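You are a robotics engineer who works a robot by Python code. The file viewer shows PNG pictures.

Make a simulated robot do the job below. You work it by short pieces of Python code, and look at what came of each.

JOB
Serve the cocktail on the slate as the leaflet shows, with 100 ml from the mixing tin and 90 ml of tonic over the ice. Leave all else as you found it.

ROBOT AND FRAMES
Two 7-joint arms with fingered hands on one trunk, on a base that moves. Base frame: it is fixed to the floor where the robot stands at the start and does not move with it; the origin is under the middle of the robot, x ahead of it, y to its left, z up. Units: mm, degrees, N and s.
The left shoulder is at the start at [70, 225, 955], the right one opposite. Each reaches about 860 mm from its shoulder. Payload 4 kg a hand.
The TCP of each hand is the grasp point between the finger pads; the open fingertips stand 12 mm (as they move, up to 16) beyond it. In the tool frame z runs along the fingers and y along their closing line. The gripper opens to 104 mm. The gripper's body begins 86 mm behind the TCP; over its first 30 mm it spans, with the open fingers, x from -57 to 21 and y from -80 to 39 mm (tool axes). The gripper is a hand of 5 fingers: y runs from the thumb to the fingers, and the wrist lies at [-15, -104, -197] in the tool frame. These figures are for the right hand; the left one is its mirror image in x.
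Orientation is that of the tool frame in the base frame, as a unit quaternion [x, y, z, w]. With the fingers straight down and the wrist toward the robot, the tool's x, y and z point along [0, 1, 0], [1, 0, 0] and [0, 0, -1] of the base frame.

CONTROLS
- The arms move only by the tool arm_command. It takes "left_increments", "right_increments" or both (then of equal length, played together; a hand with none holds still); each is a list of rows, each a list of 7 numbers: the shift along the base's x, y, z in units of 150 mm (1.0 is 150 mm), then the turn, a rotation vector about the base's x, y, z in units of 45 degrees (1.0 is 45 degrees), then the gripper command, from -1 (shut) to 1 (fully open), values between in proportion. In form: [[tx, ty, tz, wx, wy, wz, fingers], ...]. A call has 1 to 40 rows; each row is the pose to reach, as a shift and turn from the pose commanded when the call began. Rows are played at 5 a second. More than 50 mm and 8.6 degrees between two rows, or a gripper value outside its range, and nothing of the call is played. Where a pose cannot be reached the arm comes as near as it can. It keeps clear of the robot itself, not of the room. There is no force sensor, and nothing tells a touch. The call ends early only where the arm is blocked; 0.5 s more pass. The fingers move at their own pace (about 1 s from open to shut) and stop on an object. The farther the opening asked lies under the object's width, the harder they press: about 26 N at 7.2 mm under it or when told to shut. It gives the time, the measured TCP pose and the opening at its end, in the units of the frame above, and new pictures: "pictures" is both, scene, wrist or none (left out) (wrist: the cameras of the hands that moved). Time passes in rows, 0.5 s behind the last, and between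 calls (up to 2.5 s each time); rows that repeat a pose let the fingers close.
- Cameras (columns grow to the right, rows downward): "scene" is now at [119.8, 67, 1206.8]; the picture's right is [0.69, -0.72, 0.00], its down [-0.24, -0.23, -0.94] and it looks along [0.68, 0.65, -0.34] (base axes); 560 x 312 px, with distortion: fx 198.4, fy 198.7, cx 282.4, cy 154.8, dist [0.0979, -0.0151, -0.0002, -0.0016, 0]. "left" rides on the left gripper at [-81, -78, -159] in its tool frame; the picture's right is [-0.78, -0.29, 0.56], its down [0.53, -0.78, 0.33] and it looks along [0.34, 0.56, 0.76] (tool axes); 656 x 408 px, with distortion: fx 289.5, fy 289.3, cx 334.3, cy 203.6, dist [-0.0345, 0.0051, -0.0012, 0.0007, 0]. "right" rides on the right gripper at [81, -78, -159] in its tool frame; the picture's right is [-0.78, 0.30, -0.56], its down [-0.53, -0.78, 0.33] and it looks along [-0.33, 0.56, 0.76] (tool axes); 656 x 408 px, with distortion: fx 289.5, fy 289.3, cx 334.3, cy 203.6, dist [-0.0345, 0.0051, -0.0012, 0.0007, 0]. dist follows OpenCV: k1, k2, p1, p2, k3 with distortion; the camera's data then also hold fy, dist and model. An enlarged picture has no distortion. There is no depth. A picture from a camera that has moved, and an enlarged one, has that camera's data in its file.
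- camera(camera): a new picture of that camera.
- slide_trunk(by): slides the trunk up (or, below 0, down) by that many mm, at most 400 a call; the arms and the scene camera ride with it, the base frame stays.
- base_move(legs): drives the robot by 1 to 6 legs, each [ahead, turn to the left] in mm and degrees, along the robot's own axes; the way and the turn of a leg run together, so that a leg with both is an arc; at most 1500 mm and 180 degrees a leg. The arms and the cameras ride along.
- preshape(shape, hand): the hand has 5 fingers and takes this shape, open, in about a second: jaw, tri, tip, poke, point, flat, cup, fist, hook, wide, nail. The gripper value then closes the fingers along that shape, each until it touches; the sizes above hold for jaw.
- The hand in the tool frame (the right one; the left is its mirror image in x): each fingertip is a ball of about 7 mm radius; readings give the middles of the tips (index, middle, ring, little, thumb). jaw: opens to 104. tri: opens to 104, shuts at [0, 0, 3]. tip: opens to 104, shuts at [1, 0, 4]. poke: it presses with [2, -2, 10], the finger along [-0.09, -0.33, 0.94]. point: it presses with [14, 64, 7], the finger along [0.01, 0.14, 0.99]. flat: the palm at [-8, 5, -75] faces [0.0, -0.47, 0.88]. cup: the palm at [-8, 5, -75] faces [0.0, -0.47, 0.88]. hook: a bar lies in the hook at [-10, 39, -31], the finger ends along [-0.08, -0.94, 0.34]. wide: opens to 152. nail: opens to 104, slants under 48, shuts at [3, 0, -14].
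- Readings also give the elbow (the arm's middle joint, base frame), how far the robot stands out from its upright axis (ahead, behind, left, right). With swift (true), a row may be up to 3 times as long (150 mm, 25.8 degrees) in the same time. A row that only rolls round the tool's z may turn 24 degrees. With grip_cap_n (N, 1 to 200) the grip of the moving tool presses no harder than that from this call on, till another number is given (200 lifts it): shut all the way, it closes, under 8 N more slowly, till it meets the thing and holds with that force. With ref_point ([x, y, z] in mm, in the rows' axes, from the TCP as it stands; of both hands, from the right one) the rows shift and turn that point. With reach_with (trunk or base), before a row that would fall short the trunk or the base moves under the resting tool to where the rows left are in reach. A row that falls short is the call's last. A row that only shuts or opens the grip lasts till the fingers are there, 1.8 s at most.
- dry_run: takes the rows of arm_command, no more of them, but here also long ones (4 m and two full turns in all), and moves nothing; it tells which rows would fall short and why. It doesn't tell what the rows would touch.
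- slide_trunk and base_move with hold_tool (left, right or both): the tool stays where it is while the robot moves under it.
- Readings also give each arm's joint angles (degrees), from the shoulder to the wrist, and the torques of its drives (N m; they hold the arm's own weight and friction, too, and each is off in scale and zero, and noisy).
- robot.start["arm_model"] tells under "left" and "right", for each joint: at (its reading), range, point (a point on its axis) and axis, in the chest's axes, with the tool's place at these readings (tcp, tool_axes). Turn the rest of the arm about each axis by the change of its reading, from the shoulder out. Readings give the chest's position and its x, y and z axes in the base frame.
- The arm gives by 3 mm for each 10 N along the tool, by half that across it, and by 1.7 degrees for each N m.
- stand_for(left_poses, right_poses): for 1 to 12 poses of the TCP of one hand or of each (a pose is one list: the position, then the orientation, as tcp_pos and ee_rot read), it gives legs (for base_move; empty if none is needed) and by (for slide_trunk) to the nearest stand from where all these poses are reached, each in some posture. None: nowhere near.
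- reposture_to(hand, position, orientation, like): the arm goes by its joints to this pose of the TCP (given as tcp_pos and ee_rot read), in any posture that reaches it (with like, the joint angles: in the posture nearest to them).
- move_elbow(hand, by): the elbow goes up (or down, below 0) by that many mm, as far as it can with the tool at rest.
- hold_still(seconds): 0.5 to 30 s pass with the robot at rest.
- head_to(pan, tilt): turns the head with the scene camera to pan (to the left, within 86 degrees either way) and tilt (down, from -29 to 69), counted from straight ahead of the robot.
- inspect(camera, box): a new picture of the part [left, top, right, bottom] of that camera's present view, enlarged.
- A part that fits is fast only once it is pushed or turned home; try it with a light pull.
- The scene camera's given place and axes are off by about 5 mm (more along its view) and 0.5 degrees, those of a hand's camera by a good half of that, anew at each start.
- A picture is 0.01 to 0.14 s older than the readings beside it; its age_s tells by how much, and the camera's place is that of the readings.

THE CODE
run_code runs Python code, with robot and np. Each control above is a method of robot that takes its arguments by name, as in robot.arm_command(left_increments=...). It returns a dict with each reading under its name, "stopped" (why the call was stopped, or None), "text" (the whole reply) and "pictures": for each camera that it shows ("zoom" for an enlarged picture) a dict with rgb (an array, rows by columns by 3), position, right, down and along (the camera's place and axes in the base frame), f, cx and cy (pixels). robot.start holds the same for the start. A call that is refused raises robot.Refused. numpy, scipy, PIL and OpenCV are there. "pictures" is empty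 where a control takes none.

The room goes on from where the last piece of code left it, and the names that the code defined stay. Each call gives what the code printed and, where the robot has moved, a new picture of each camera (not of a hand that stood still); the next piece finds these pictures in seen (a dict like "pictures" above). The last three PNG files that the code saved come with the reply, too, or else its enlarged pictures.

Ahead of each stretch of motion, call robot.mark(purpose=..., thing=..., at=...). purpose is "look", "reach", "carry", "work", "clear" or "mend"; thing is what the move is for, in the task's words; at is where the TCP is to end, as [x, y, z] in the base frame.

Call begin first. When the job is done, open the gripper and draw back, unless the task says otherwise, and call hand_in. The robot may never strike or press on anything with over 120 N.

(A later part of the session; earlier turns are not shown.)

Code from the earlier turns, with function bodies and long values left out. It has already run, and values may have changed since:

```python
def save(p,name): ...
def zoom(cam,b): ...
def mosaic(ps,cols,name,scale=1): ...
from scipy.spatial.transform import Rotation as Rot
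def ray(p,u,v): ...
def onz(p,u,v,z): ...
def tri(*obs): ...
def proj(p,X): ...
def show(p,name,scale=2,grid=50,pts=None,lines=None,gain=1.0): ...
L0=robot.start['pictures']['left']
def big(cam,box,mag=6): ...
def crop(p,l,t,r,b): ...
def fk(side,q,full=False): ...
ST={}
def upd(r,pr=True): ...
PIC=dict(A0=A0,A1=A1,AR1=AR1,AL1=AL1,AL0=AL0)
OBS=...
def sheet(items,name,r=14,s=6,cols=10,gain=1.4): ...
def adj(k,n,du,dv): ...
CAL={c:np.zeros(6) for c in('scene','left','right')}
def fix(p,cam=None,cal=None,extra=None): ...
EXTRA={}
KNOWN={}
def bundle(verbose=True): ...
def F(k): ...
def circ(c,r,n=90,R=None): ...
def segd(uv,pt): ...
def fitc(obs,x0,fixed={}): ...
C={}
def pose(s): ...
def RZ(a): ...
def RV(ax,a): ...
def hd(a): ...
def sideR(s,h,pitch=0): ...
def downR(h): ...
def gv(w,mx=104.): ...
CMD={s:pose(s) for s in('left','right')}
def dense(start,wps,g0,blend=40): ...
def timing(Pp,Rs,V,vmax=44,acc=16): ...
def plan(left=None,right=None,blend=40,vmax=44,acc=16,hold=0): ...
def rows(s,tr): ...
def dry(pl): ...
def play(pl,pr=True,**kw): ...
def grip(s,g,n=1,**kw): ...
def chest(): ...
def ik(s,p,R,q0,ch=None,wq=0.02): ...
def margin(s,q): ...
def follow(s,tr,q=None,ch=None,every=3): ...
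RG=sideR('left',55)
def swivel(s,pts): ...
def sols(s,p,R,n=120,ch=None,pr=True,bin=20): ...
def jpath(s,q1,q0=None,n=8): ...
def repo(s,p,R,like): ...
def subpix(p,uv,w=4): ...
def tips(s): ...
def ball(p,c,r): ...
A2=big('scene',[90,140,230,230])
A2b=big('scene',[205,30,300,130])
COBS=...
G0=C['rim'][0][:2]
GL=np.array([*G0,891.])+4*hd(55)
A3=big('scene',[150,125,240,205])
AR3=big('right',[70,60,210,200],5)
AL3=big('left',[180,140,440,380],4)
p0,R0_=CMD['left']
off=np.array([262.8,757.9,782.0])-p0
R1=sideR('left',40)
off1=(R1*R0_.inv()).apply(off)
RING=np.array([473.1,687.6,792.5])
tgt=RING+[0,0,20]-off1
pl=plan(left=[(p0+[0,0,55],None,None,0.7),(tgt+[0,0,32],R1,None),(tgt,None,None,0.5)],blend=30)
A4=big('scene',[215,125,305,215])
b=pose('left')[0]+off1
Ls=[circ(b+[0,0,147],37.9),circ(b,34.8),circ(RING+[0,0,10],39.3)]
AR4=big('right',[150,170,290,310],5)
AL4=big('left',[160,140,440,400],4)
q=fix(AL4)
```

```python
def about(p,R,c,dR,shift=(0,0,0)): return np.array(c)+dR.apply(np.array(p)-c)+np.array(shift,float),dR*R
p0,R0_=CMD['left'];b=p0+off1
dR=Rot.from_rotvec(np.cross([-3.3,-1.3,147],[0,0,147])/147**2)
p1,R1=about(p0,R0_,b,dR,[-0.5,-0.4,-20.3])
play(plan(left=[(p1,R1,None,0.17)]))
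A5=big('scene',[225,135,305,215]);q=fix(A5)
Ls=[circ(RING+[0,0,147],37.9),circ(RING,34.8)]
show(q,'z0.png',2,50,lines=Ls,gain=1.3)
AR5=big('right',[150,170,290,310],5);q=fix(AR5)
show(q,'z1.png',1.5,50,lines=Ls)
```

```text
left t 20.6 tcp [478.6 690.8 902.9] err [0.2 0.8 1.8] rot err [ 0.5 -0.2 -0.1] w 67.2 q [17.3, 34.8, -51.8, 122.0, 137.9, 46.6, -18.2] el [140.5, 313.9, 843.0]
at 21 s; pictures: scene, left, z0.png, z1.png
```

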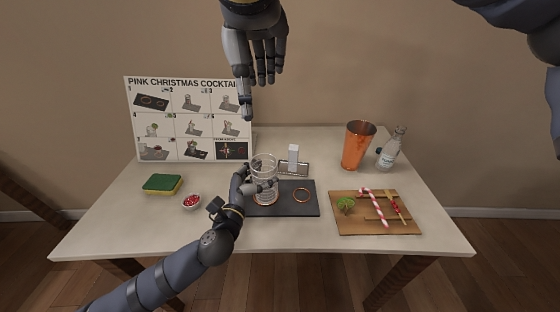

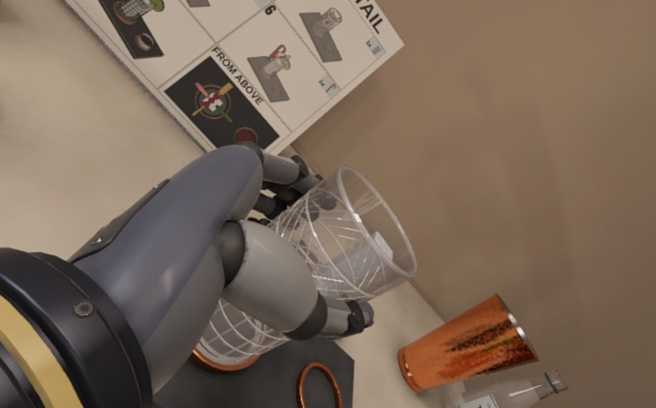

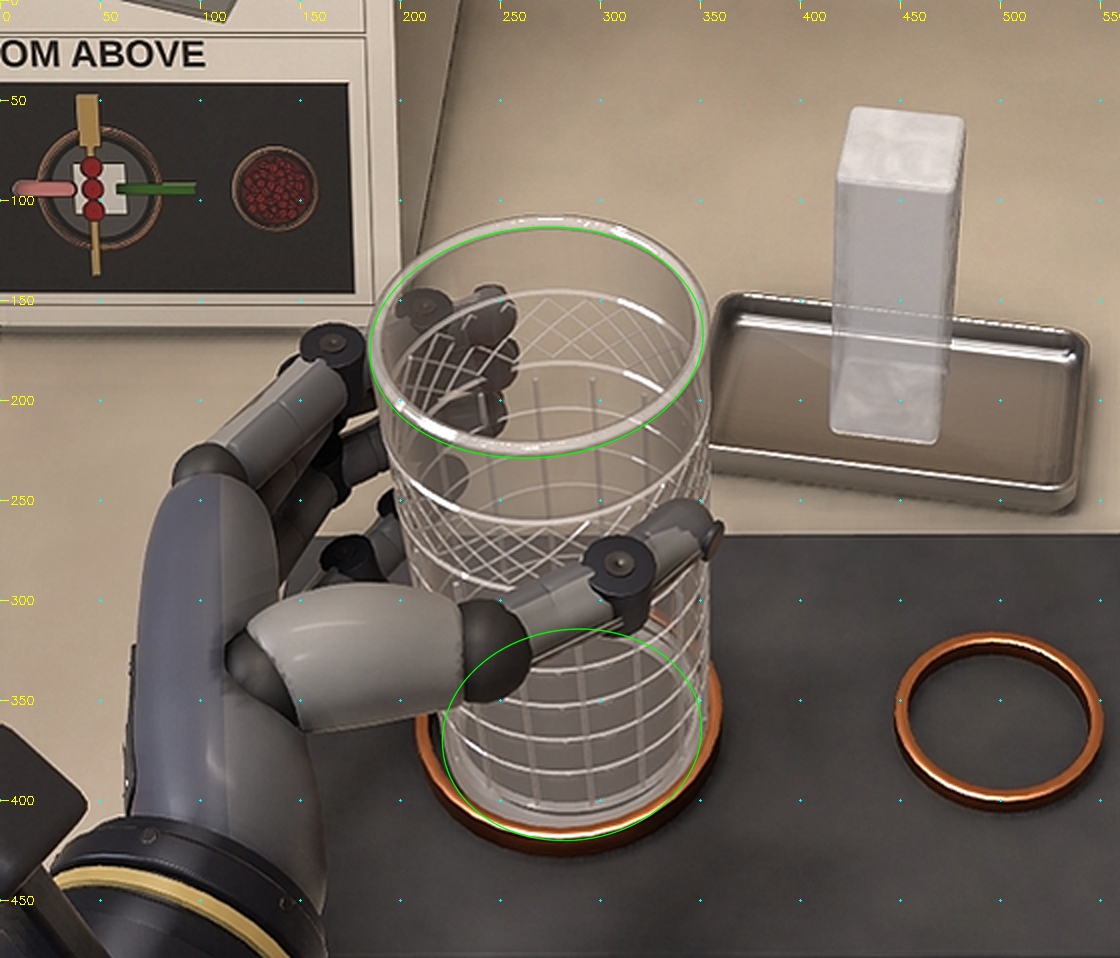

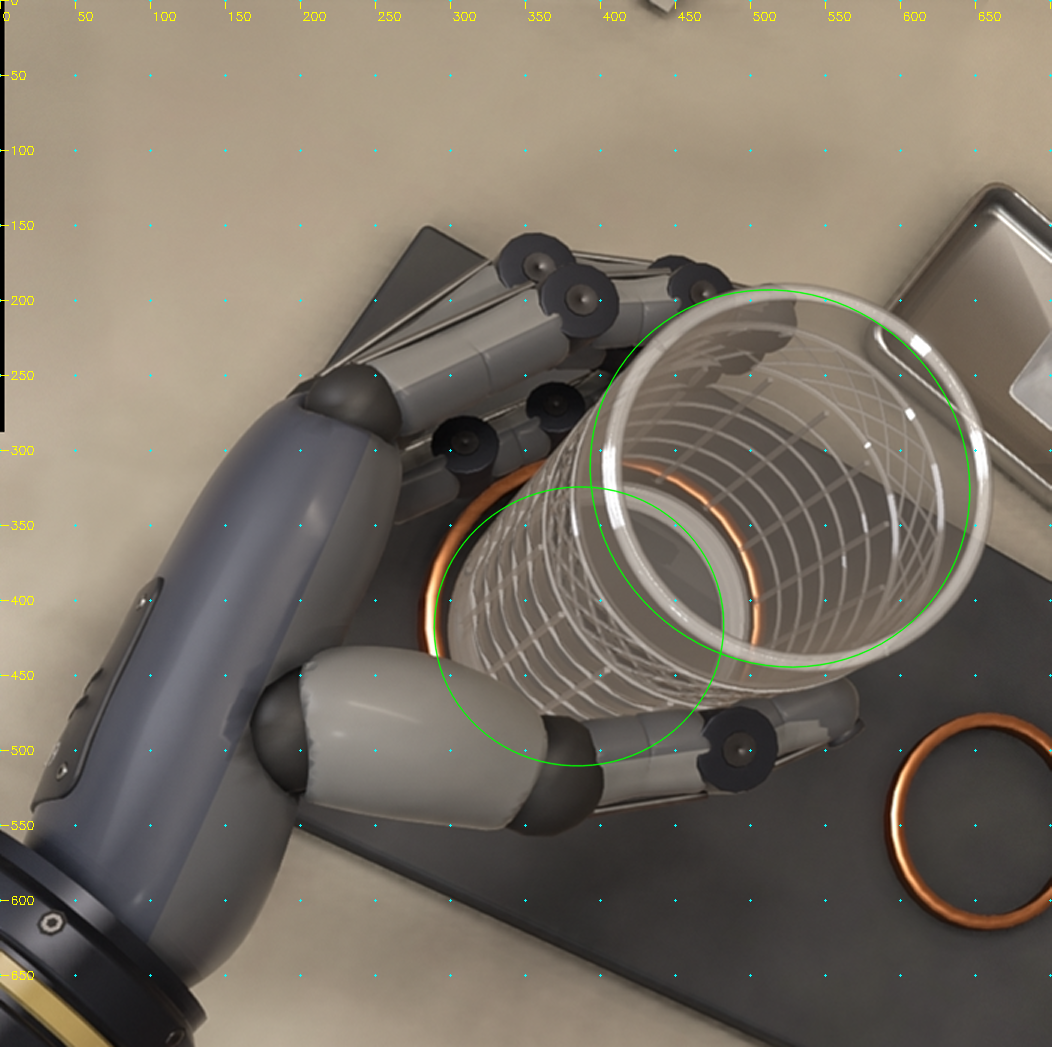

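```python
CAMT={}
for s,pic in(('left',AL4),('right',AR4)):
    pass
def camrel(s,pic):
    p,R=pose(s);return dict(position=R.inv().apply(pic['position']-p),**{k:R.inv().apply(pic[k]) for k in('right','down','along')})
LRAW=robot.camera(camera='left')['pictures']['left'];RRAW=robot.camera(camera='right')['pictures']['right']
CAMT={'left':(camrel('left',LRAW),LRAW),'right':(camrel('right',RRAW),RRAW)}
print(CAMT['left'][0],CAMT['right'][0])
def vcam(s,p,R):
    c,pic=CAMT[s];q=dict(pic);q['position']=np.array(p)+R.apply(c['position'])
    for k in('right','down','along'): q[k]=R.apply(c[k])
    return q
GLS=[circ(RING+[0,0,h],35+h/147*4) for h in(0,50,100,147)]
ims=[]
for p,h,pt in [((335,600,900),45,15),((320,620,890),35,15),((300,620,890),40,10),((330,640,890),40,20)]:
    q=vcam('left',p,sideR('left',h,pt));q['rgb']=L0['rgb'];ims.append(show(q,None,1,0,lines=GLS));print(q['position'],np.linalg.norm(q['position']-RING-[0,0,80]))
mosaic(ims,2,'z0.png')
ice=[tri((F('A0'),*a),(F('A1'),*b),(F('AR1'),*c))[0] for a,b,c in [((874,233),(740,170.5),(1037,470)),((917,226),(797.5,176),(1082,512)),((934,234),(795,213),(1055,558)),((890,242),(734,208),(1005,517))]]
print(ice,np.mean(ice,0))
```

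```text
{'position': array([ -81.8,  -77.5, -159. ]), 'right': array([-0.8, -0.3,  0.6]), 'down': array([ 0.5, -0.8,  0.3]), 'along': array([0.3, 0.6, 0.8])} {'position': array([  80.8,  -77.7, -158.9]), 'right': array([-0.8,  0.3, -0.6]), 'down': array([-0.5, -0.8,  0.3]), 'along': array([-0.3,  0.6,  0.8])}
[ 296.2  451.6 1020.1] 329.83277265174195
[ 256.   480.6 1010.1] 330.0361571184977
[240.8 469.1 998.1] 342.7661662380692
[ 286.8  502.6 1021.2] 301.73792845528385
[array([545.3, 836.8, 890.9]), array([578.1, 833.1, 889.4]), array([574.4, 800.8, 890.9]), array([540.7, 802.9, 892.7])] [559.6 818.4 891. ]
at 21 s; pictures: z0.png
```

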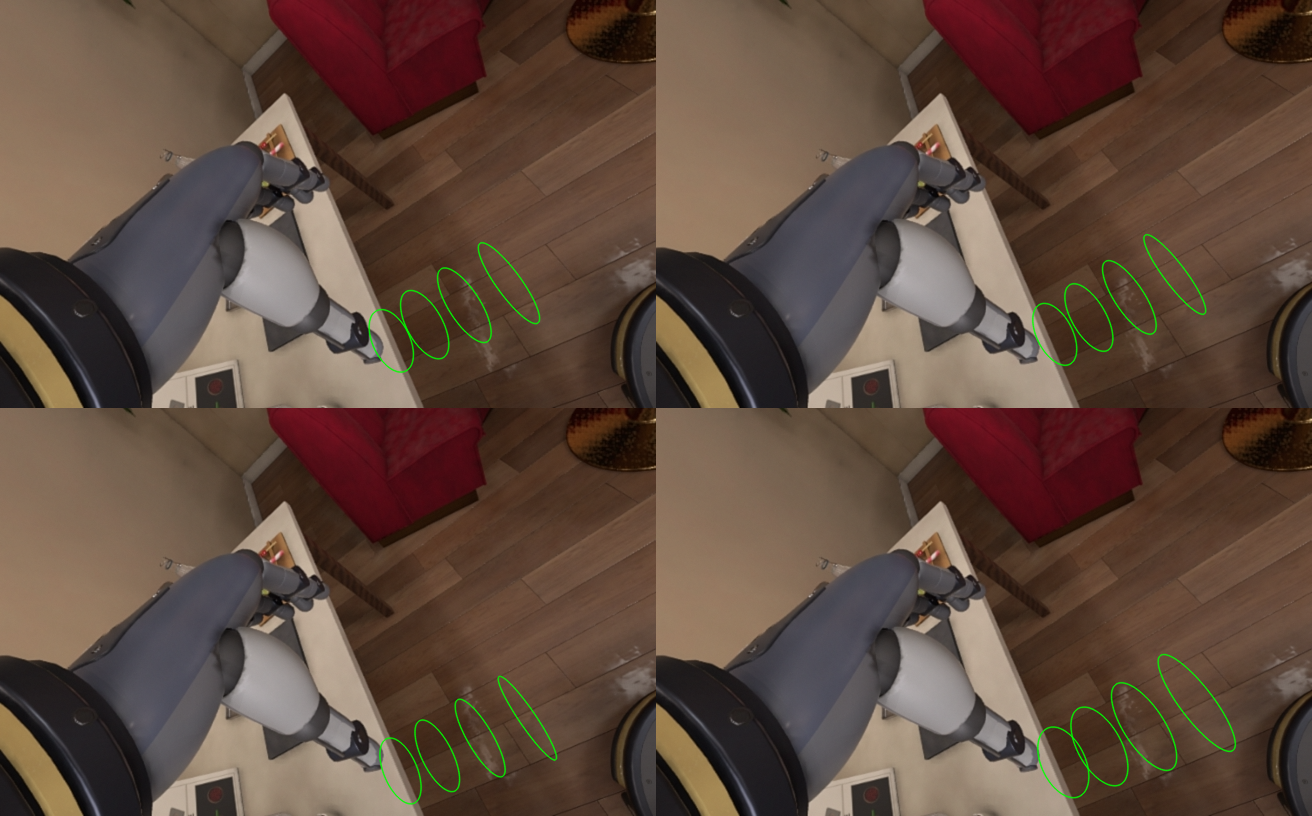

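```python
robot.mark(purpose='clear',thing='glass',at=[320,620,890])
grip('left',1.0)
robot.mark(purpose='reach',thing='ice',at=[559.6,818.4,887])
upd(robot.preshape(shape='tip',hand='right'),False);print(ST['right_fingertips'],ST['right_gripper_width'])
p0,R0_=CMD['left'];CMD['right']=pose('right')
ICE=np.array([559.6,818.4,891.]);RI=downR(83)
pl=plan(left=[(p0-90*hd(40)+[0,0,2],sideR('left',40),1),((320,620,890),sideR('left',35,15),1)],right=[(ICE+[0,-15,110],RI,gv(62)),(ICE+[0,0,35],RI,gv(62))],blend=35)
dry(pl);play(pl);print(ST['right_fingertips'])
A6=big('scene',[235,70,345,215]);q=fix(A6)
show(q,'z0.png',1.3,50,lines=[ball(q,t,7) for t in tips('right')]+Ls,gain=1.3)
AL6=big('left',[360,150,620,408],4);q=fix(AL6)
show(q,'z1.png',1,50,lines=[ball(q,t,7) for t in tips('right')]+Ls,gain=1.3)
```

```text
left t 22.1 tcp [479.7 690.4 900.6] err [ 1.3  0.4 -0.5] rot err [ 0.2 -0.3 -0.1] w 101.8 q [17.1, 34.9, -51.8, 121.9, 137.9, 46.6, -18.0] el [135.9, 312.5, 842.0]
tips [[-6.9, 59.4, 3.5], [11.1, 59.2, 4.0], [28.4, 59.4, 0.0], [41.6, 53.9, -18.8], [0.3, -59.6, 1.9]]
[[-0.1, 57.5, 2.6], [-9.1, -4.6, -46.0], [-24.6, -6.8, -52.7], [-37.1, -9.9, -56.8], [0.6, -59.7, 1.7]] 103.5
{'left': 11, 'right': 11} every row is in reach
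left fingertips at the last pose, as now bent (base frame): [[290.0, 671.0, 896.0], [287.0, 669.0, 878.0], [280.0, 664.0, 863.0], [263.0, 650.0, 853.0], [355.0, 573.0, 889.0]]
right fingertips at the last pose, as now bent (base frame): [[566.0, 875.0, 923.0], [567.0, 813.0, 972.0], [583.0, 808.0, 979.0], [595.0, 804.0, 983.0], [552.0, 759.0, 924.0]]
left t 25.7 tcp [320.1 619.2 891.7] err [ 0.1 -0.8  1.7] rot err [ 0.4 -0.3 -0.3] w 101.8 q [0.1, 78.0, -37.8, 134.8, 140.7, 34.5, 2.6] el [-6.0, 232.6, 1023.6]
right t 25.7 tcp [559.2 818.7 925.1] err [-0.4  0.3 -0.9] rot err [0.1 0.1 0.2] w 60.7 q [99.5, 16.4, -100.9, 79.9, -115.9, 73.2, -101.7] el [831.2, 557.3, 1153.9]
[[-0.5, 37.8, 3.8], [-8.5, -3.3, -47.0], [-25.0, -7.0, -54.7], [-37.2, -7.6, -61.9], [-0.1, -38.2, 3.5]]
at 26 s; pictures: scene, right, left, z0.png, z1.png
```

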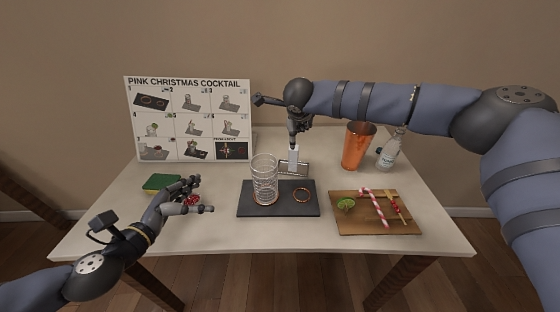

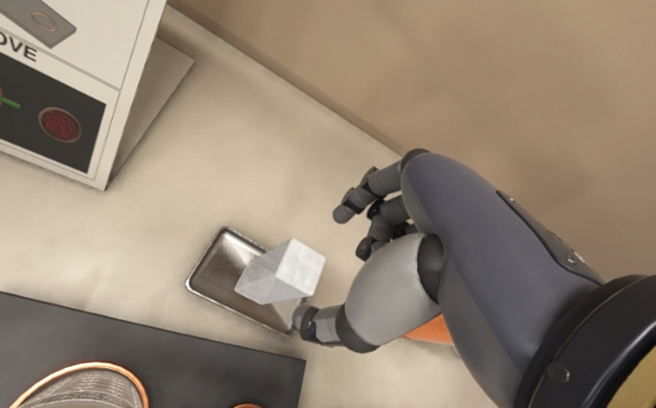

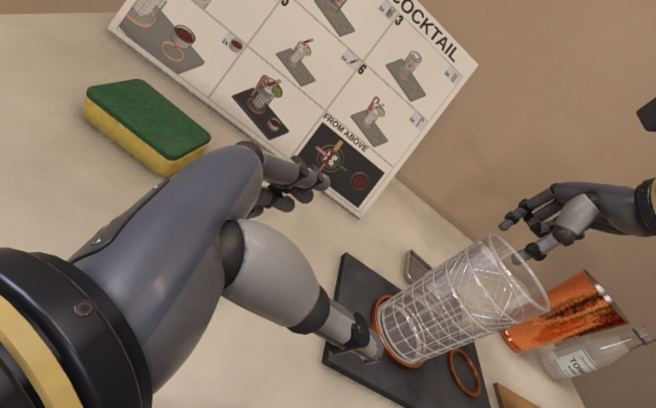

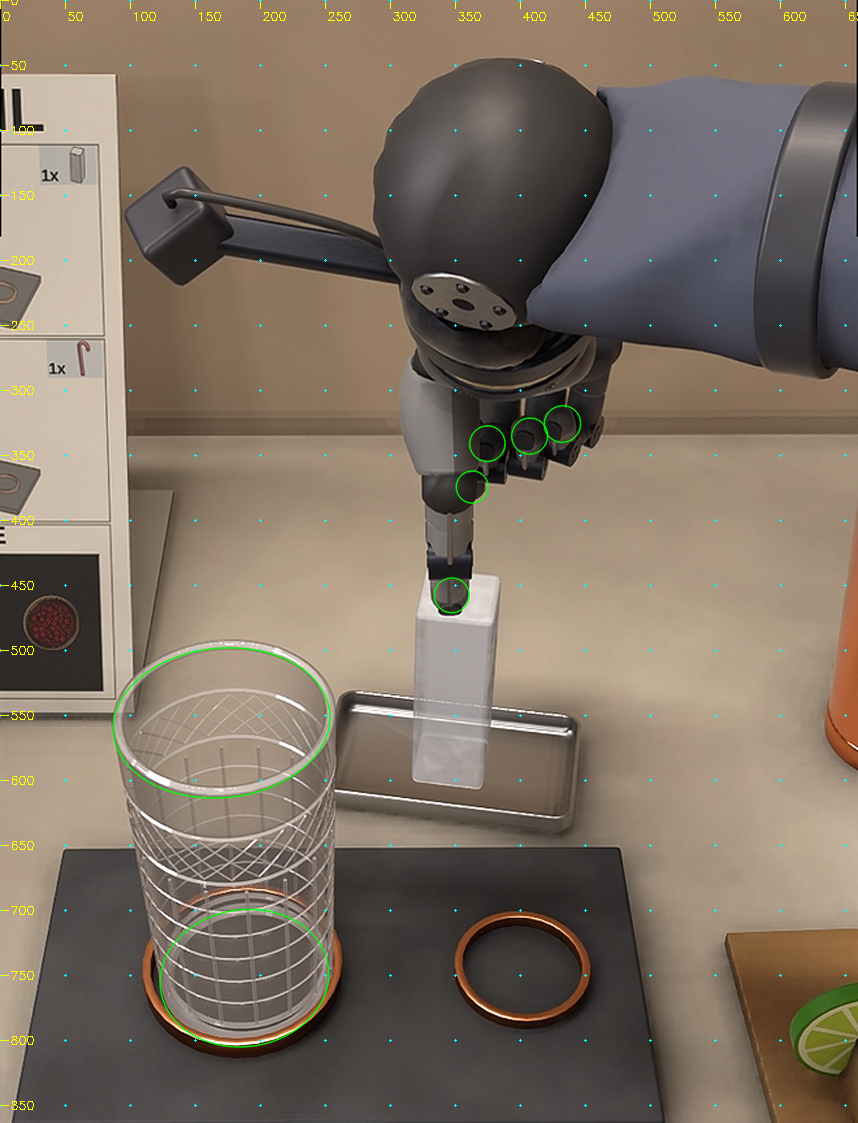

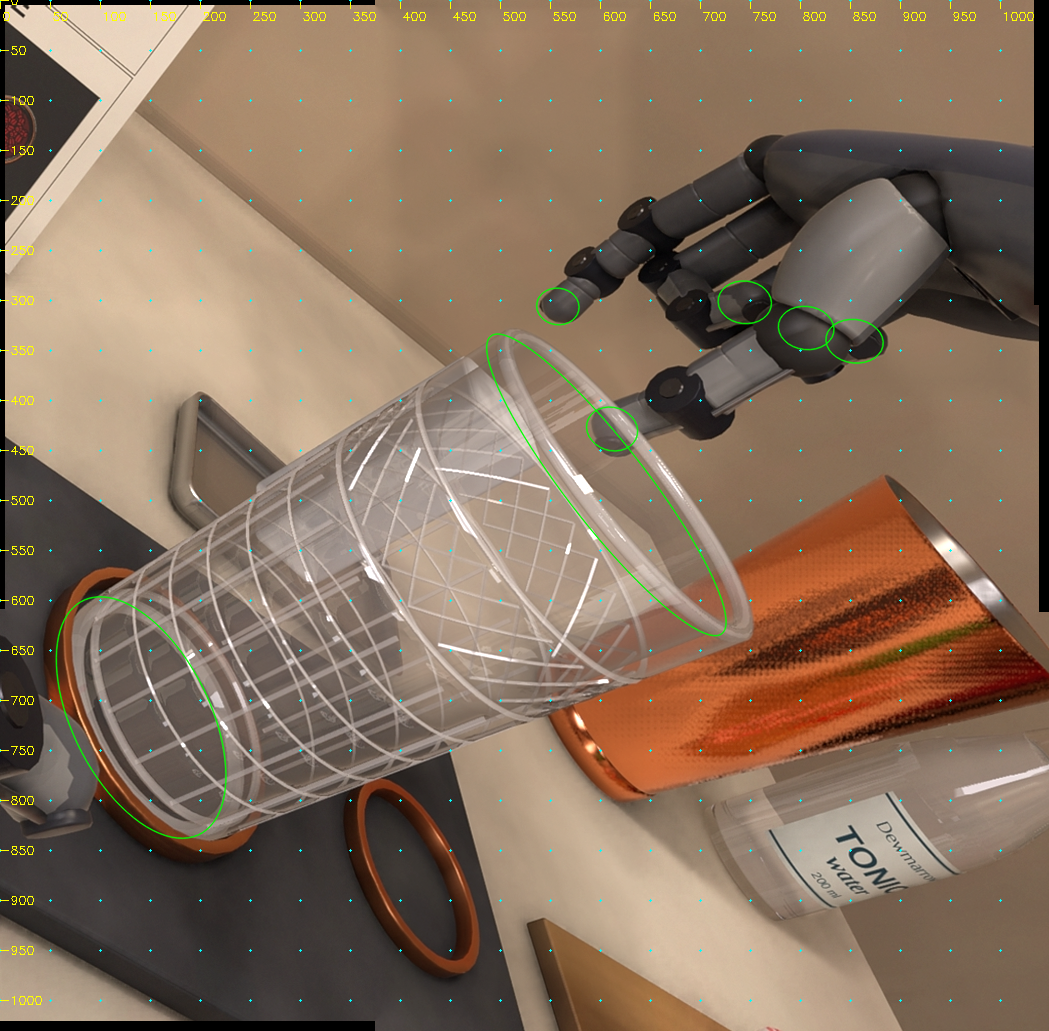

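```python
AL6b=big('left',[290,100,560,408],4);show(fix(AL6b),'z0.png',1,100,gain=1.3)
AR6=big('right',[0,90,350,408],4);show(fix(AR6),'z1.png',1,100)
AL6c=big('left',[365,225,560,380],6);show(fix(AL6c),'z2.png',1.3,100,gain=1.3)
ST6=dict(ST)
```

```text
at 26 s; pictures: z0.png, z1.png, z2.png
```

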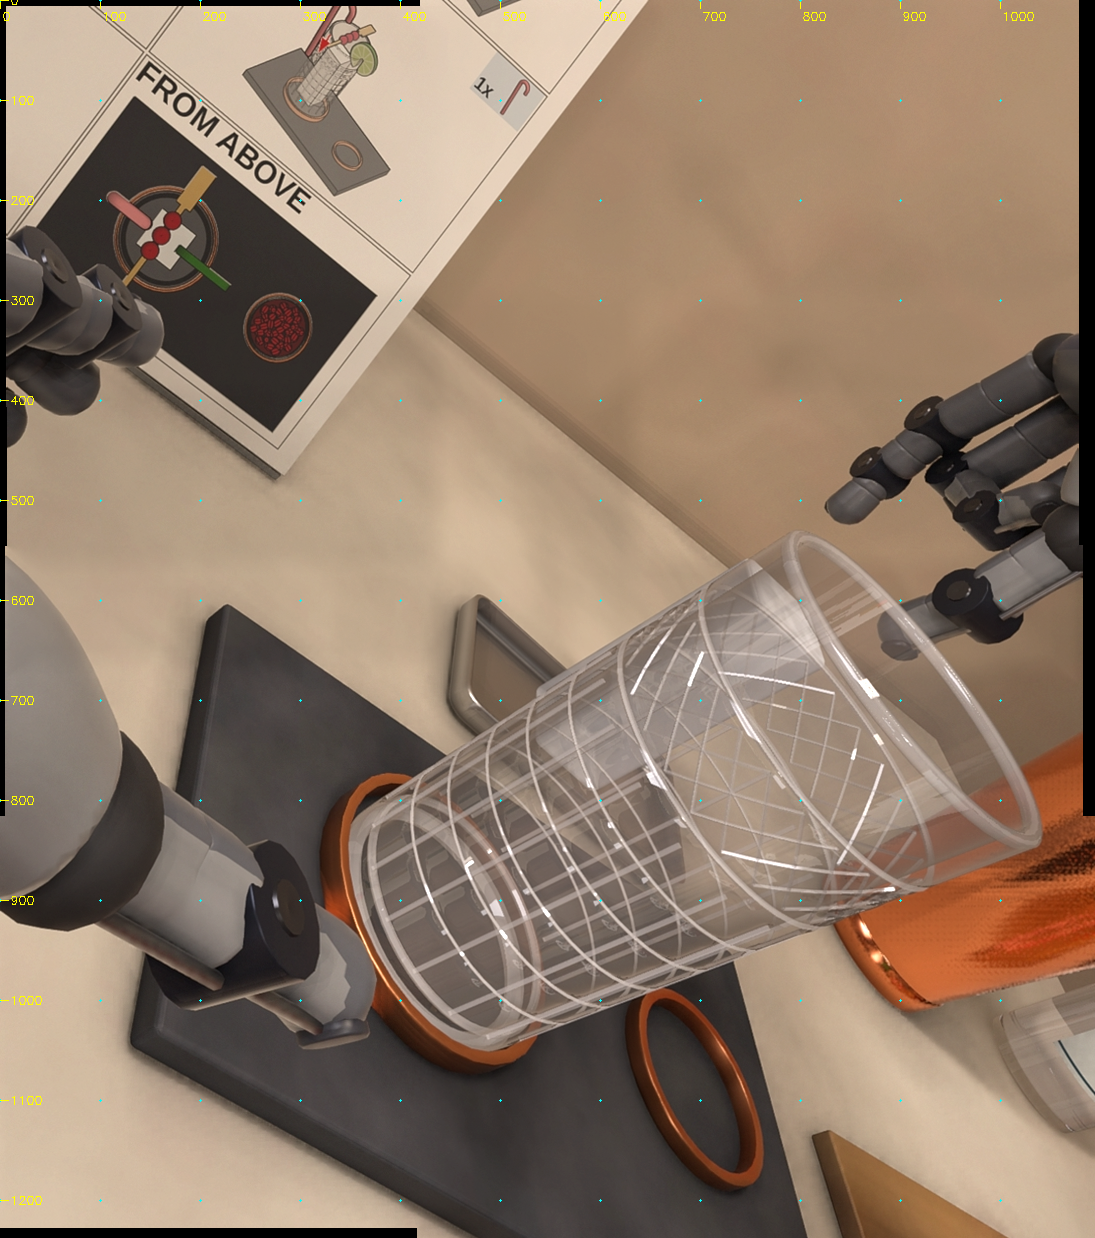

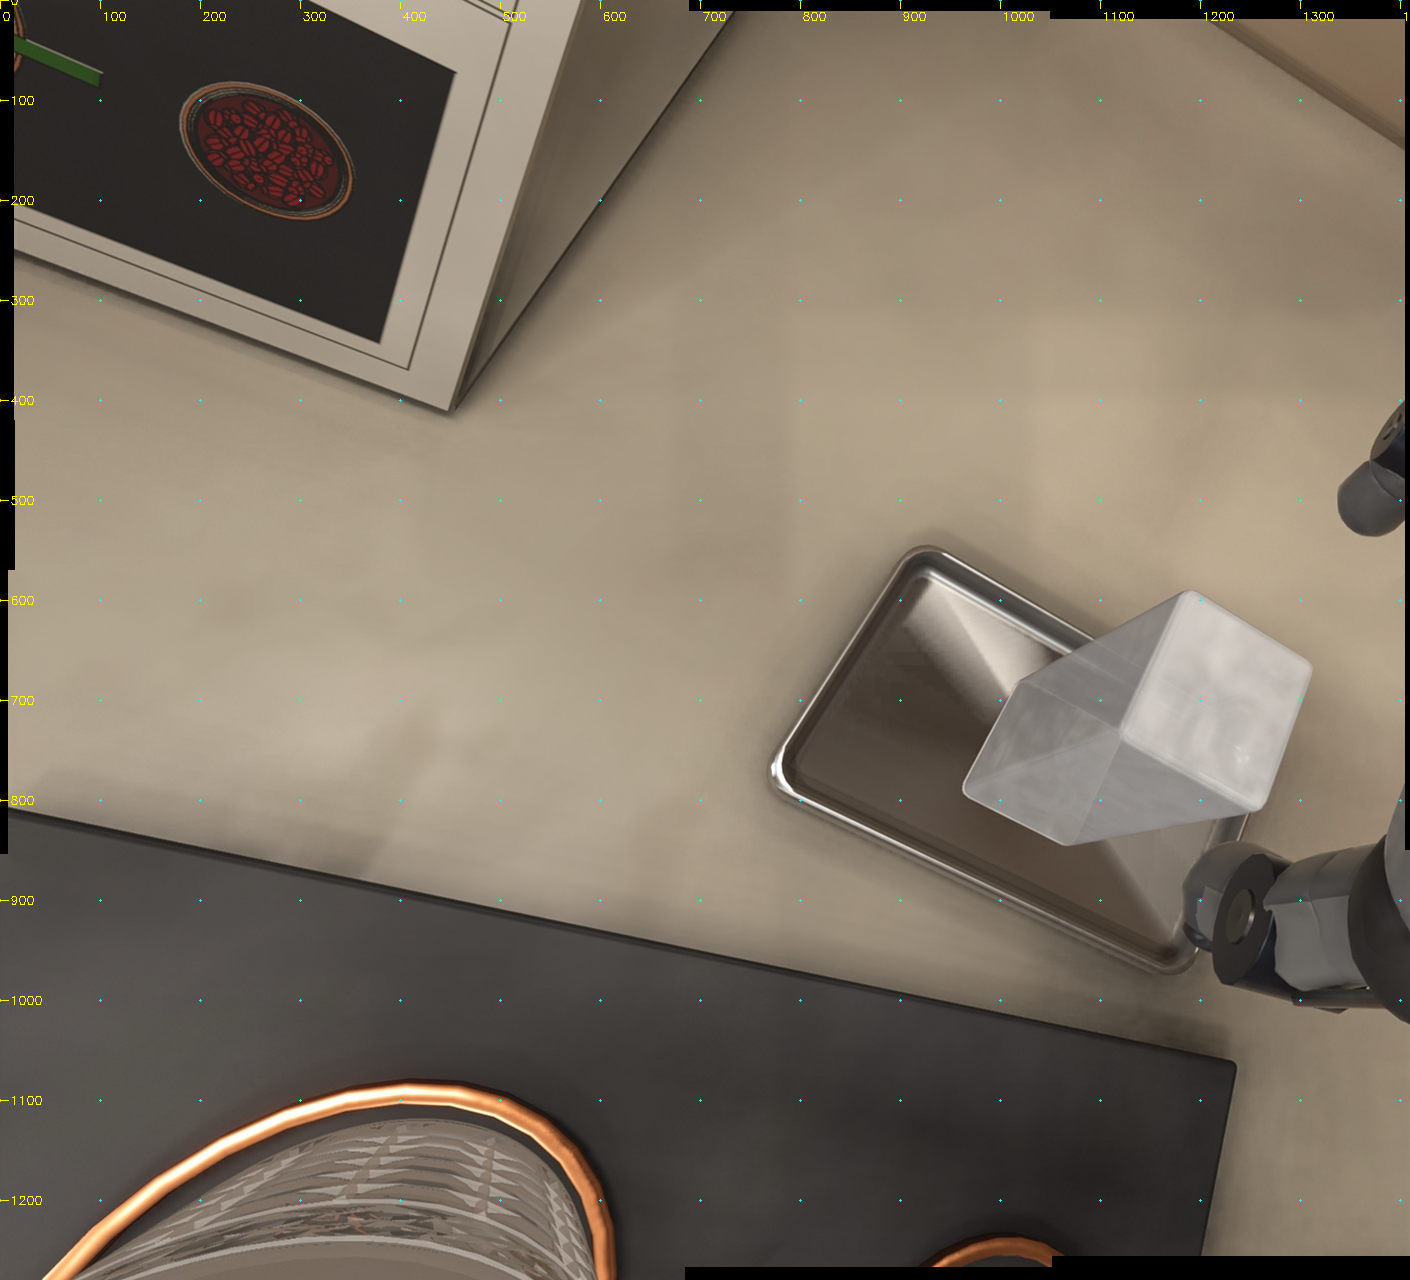

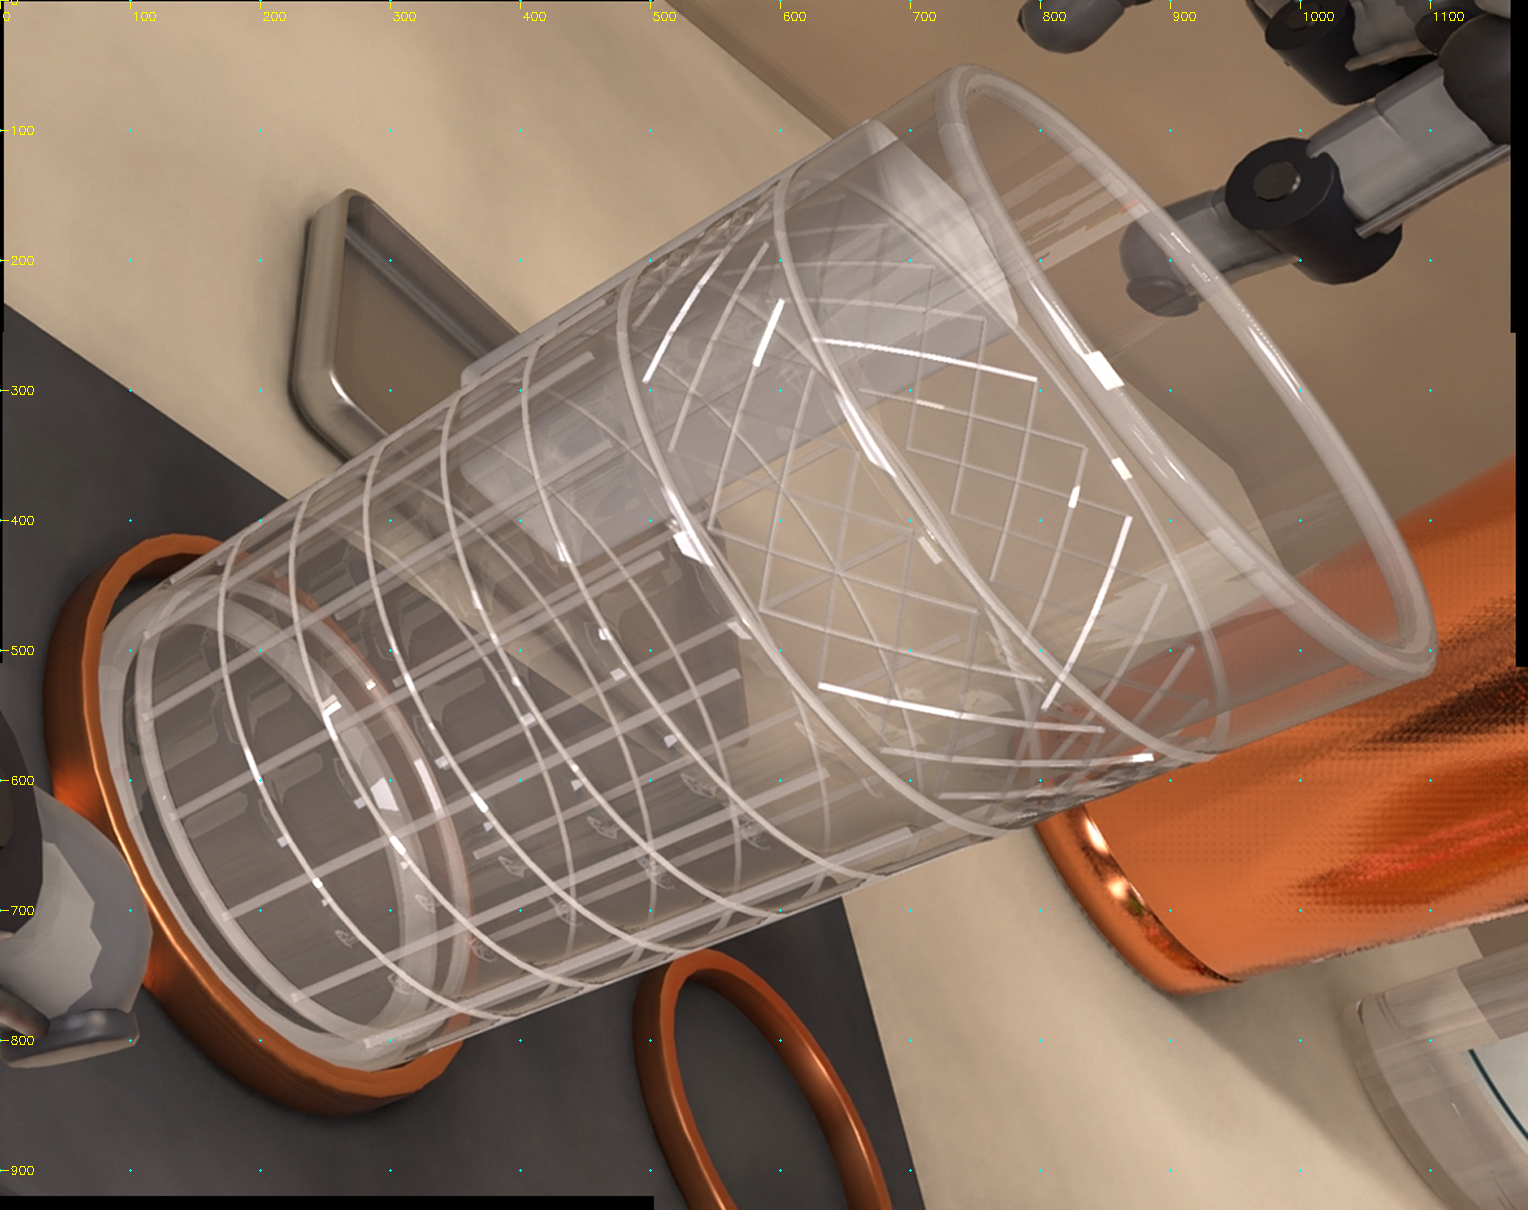

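```python
PIC.update(AL6b=AL6b,AR6=AR6,A6=A6,AL6c=AL6c,AL6=AL6)
OBS['AL6b']=dict(lTL=(134,96),lTR=(377.5,295),lBR=(273,432),oBR=(285,474),sBL=(227,604),bBL=(830,1131),tr6=(847,502))
OBS['AR6']=dict(lTR=(456.5,72),lBR=(380,343),oBR=(448,409),sBR=(1238,1063),iBL=(1188,588),iBR=(1314,665),iFR=(1261,812),iFL=(1120,733),jFL=(961,789),jFR=(1069,847))
OBS['A6']=dict(sBL=(48.5,653.5),sBR=(476.5,652),bBL=(558,718))
KNOWN['tr6']=(tips('right')[0],1.0)
OBS['A1'].update(iBL=(740,170.5),iBR=(797.5,176),iFR=(795,213),iFL=(733,207),jFL=(729.5,334),jFR=(783.5,340.5))
OBS['A0'].update(iBL=(874,233),iBR=(917,226),iFR=(934,234),jFL=(900,374),jFR=(943,363))
OBS['AR1'].update(iBL=(1037,470),iBR=(1082,512),iFR=(1055,558),jFL=(918,572),jFR=(961,608))
sheet([(k+' '+n,PIC[k],*uv) for k in OBS for n,uv in OBS[k].items() if k in('AL6b','AR6','A6') or n[0] in 'ij'],'z1.png')
P=bundle()
```

```text
scene [-1.06, 3.84, -1.4, 0.52, -0.05, -0.05] +- [1.02, 1.15, 0.99, 0.1, 0.09, 0.07]
left [1.93, 2.95, 1.22, -0.02, 0.04, -0.01] +- [0.86, 0.84, 0.74, 0.08, 0.09, 0.07]
right [1.87, 0.23, 2.84, -0.01, 0.03, 0.17] +- [0.81, 0.87, 0.81, 0.1, 0.1, 0.09]
A0 [-0.26, 0.11, 0.05, -0.02, -0.05, 0.0] {'iBR': [-2.4, -0.1], 'iFR': [0.2, 3.8], 'jFL': [3.6, -0.2]}
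A1 [0.07, 0.09, -0.06, 0.0, -0.0, -0.01] {'sFL': [-0.7, 1.6], 'iFR': [-2.3, 0.0]}
AR1 [-0.12, -0.3, 0.08, -0.0, -0.01, -0.0] {'sFL': [1.1, -1.3], 'jFR': [-0.6, 1.8]}
AL1 [-0.05, 0.16, -0.14, -0.05, 0.01, -0.02] {}
AL0 [0.16, -0.15, -0.03, 0.05, 0.03, 0.0] {}
AL2 [0.1, 0.22, -0.08, -0.05, 0.02, 0.01] {}
A2 [0.08, -0.04, 0.05, 0.01, 0.03, 0.0] {}
A2b [0.01, -0.09, -0.03, 0.01, 0.0, 0.0] {}
AL6b [-0.14, -0.13, 0.28, 0.04, -0.07, 0.01] {}
AR6 [0.19, 0.32, -0.04, 0.0, 0.01, 0.01] {}
A6 [0.08, -0.03, -0.02, 0.01, 0.02, -0.0] {}
bBL [677.2 718.5 788.4] [0.8 0.9 0.9]
bFL [687.7 569.8 788.4] [0.9 0.9 1. ]
bFR [906.8 587.  788.3] [1.4 1.  1. ]
c1 [860.7 672.4 802.1] [1.3 1.1 1.1]
c2 [861.8 658.  802.1] [1.3 1.1 1.1]
c3 [862.8 643.6 802.2] [1.3 1.  1.1]
iBL [546.2 837.6 889.8] [0.6 1.  0.9]
iBR [578.8 834.1 888.2] [0.7 1.  0.9]
iFL [542.3 806.6 887.9] [0.6 0.9 1. ]
iFR [574.9 801.9 888. ] [0.7 0.9 0.9]
jFL [542.1 807.2 786. ] [0.6 0.9 1. ]
jFR [574.4 802.1 786.1] [0.7 0.9 1. ]
lBL [266.2 851.6 794.8] [0.8 1.7 2. ]
lBR [388.2 853.9 795.8] [0.5 0.9 0.8]
lTL [265.7 884.7 854.2] [0.5 1.1 0.9]
lTR [387.3 888.  854.6] [0.5 0.9 0.7]
oBR [403.3 849.  786.4] [0.5 0.9 0.8]
oTR [ 399.   998.1 1046.3] [1.3 3.  0.7]
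sBL [386.5 753.5 791.8] [0.4 0.8 0.8]
sBR [635.4 763.1 791.9] [0.8 0.9 0.8]
sFL [391.6 614.7 792. ] [0.5 0.7 0.8]
sFR [640.1 625.  791.8] [0.8 0.8 0.8]
tc [1017.1  549.3  780.1] [4.1 1.9 2.3]
tip [865.9 600.3 802.8] [1.4 1.  1.2]
tl0 [152.6 698.7 908.6] [0.8 0.9 0.9]
tl1 [153.  699.6 891.8] [0.8 0.9 0.9]
tl2 [149.1 697.  874.8] [0.8 0.8 0.9]
tl3 [139.8 679.8 859.3] [0.8 0.8 0.9]
tr0 [ 473.4  657.8 1172. ] [0.6 1.1 0.7]
tr1 [ 489.2  658.4 1171.3] [0.6 1.1 0.7]
tr2 [ 506.2  659.3 1174.9] [0.6 1.1 0.7]
tr3 [ 521.6  658.  1194.8] [0.6 1.2 0.7]
tr6 [563.4 857.1 922.8] [0.9 1.  0.7]
at 26 s; pictures: z1.png
```

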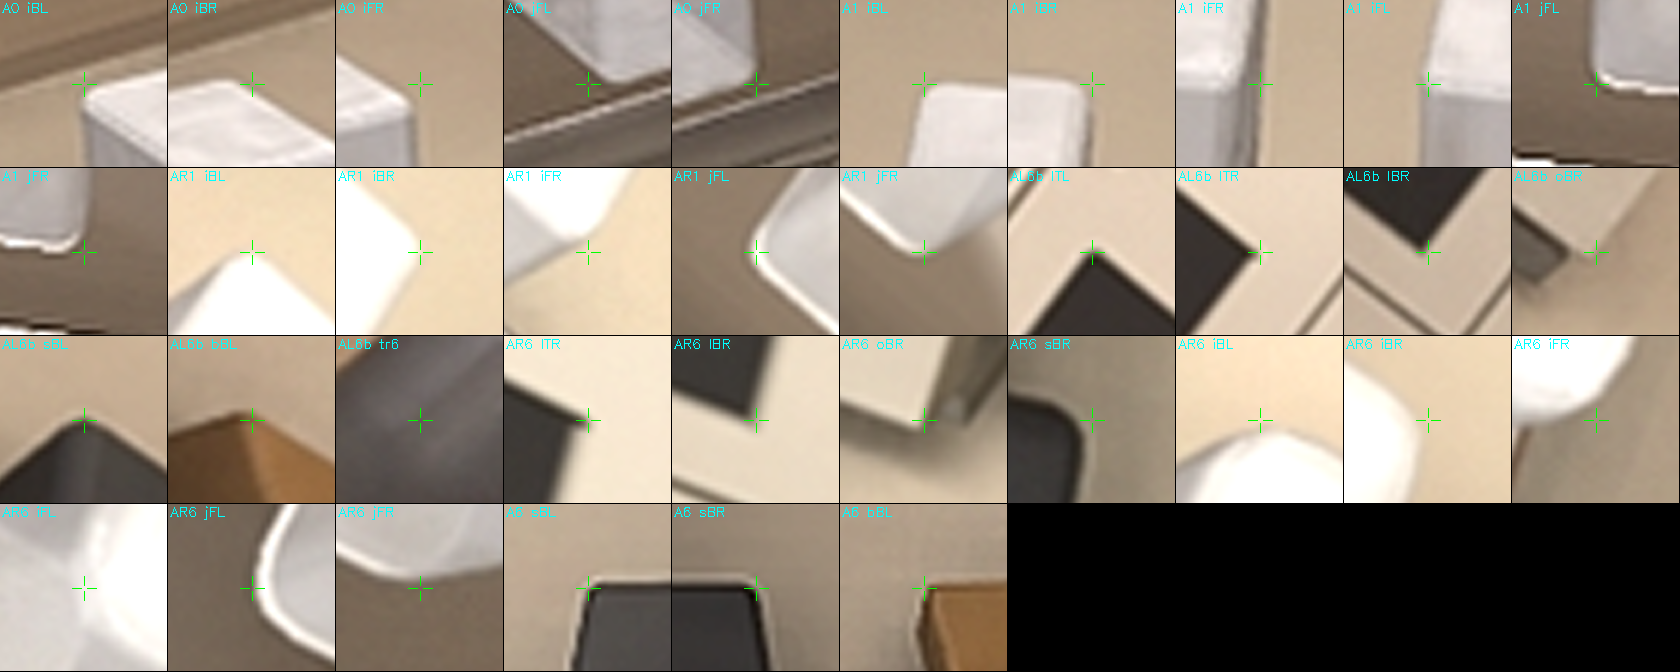

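```python
for k,n,du,dv in [('A0','iBL',-0.5,1.7),('A0','iBR',-3.5,-0.8),('A0','iFR',-1.5,3),('A0','jFL',3.5,0),('A0','jFR',0,-0.7),('A1','iBR',-0.5,0),('A1','iFR',-3.5,0),('A1','jFL',-0.5,0.7),('A1','jFR',-0.7,0),('AR1','iBL',-1.3,-1),('AR1','iFR',0,-2.5),('AR1','jFL',-1.5,0),('AR1','jFR',-1,1),('AL6b','lTR',-0.7,0),('AL6b','lBR',-0.8,-0.3),('AL6b','lTL',0.4,-0.3),('AL6b','oBR',-1.5,0.7),('AL6b','sBL',0,-0.7),('AL6b','bBL',-1.3,-1.3),('AR6','lTR',-1.7,0),('AR6','lBR',-1,-0.3),('AR6','oBR',-0.7,1.3),('AR6','sBR',-0.5,-2),('AR6','iBL',1,0),('AR6','iFR',-1.5,0),('A6','sBL',0.3,-1),('A6','sBR',0,-1),('A6','bBL',0.7,-0.7)]: adj(k,n,du,dv)
P=bundle(False);print(CAL);print({k:P[k] for k in P if k[0] in 'ijsb'})
EXTRA['AL6c']=EXTRA['AL6']=EXTRA['AL6b']
sc=lambda pts,s:[((u+.5)/s-.5,(v+.5)/s-.5) for u,v in pts]
C['rim']=fitc({'AL6c':sc([(965,75),(1425,655),(1105,370),(1220,540),(1000,200),(1330,645),(1270,345),(1180,245),(1380,520),(1060,125)],1.3),'A6':sc([(118,718),(333,708),(228,644),(220,789),(150,768),(300,758),(160,662),(300,665)],1.3)},[474,688,941,37]);print(C['rim'])
gc=C['rim'][0][:2]
RNG={}
for n,pts in dict(r1=[(783,205),(845,395),(880,460),(1035,655),(1150,740),(1215,750),(1215,650),(1090,440),(900,230)],r2=[(622,320),(690,540),(760,650),(880,785),(980,831)],r3=[(523,410),(560,540),(675,735),(800,860),(860,879)],r4=[(443,470),(480,600),(580,780),(700,890),(770,913)],r5=[(367,510),(400,660),(480,800),(600,920),(680,951)],r6=[(293,570),(330,715),(400,845),(520,965),(590,988)],r7=[(220,620),(252,760),(318,883),(420,990),(500,1018)],r8=[(145,690),(165,795),(215,900),(290,990),(370,1035)]).items():
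    RNG[n]=fitc({'AL6c':sc(pts,1.3)},[*gc,870,36],{0:gc[0],1:gc[1]});print(n,RNG[n])
Ls=[circ(c[0][:3],c[0][3]) for c in list(RNG.values())+[C['rim']]]
show(F('AL6c'),'z0.png',1.3,100,lines=Ls,gain=1.3)
A6c=big('scene',[240,150,295,210]);PIC['A6c']=A6c;EXTRA['A6c']=EXTRA['A6']
mosaic([show(F('A6c'),None,2.5,50,lines=l,gain=1.3)[:,250:1100] for l in(Ls,None)],2,'z1.png')
```

```text
{'scene': array([-1.2,  3.6, -1.6,  0.5, -0. , -0.1]), 'left': array([ 1.8,  3. ,  1.2, -0. ,  0.1, -0. ]), 'right': array([ 1.2, -0.6,  3.2, -0.1,  0.1,  0.1])}
{'bBL': array([677.6, 719. , 788. ]), 'bFL': array([688.1, 570.1, 788.1]), 'bFR': array([907.6, 587.3, 787.9]), 'iBL': array([546.3, 838.6, 888.7]), 'iBR': array([578.3, 834.4, 888.5]), 'iFL': array([542.1, 807.1, 887.3]), 'iFR': array([574. , 802.2, 888.4]), 'jFL': array([542.2, 807.5, 785.4]), 'jFR': array([574.3, 802.3, 786.1]), 'sBL': array([386.7, 753.8, 791.7]), 'sBR': array([635.5, 763.7, 791.5]), 'sFL': array([391.7, 615. , 791.7]), 'sFR': array([640.4, 625.4, 791.5])}
(array([475.3, 687. , 942.3,  37.4]), 4.7)
r1 (array([475.3, 687. , 918.3,  37.7]), 3.27)
r2 (array([  475.3,   687. , -1869.7,  6541.6]), 29.27)
r3 (array([475.3, 687. , 878.3,  37.2]), 1.86)
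r4 (array([475.3, 687. , 864. ,  36.2]), 1.44)
r5 (array([  475.3,   687. , -2557.2,  5976.1]), 31.25)
r6 (array([  475.3,   687. , -3064.1,  6248.5]), 30.36)
r7 (array([  475.3,   687. , -2889. ,  5472.6]), 30.41)
r8 (array([  475.3,   687. , -3500.5,  5779.7]), 23.64)
at 26 s; pictures: z0.png, z1.png
```

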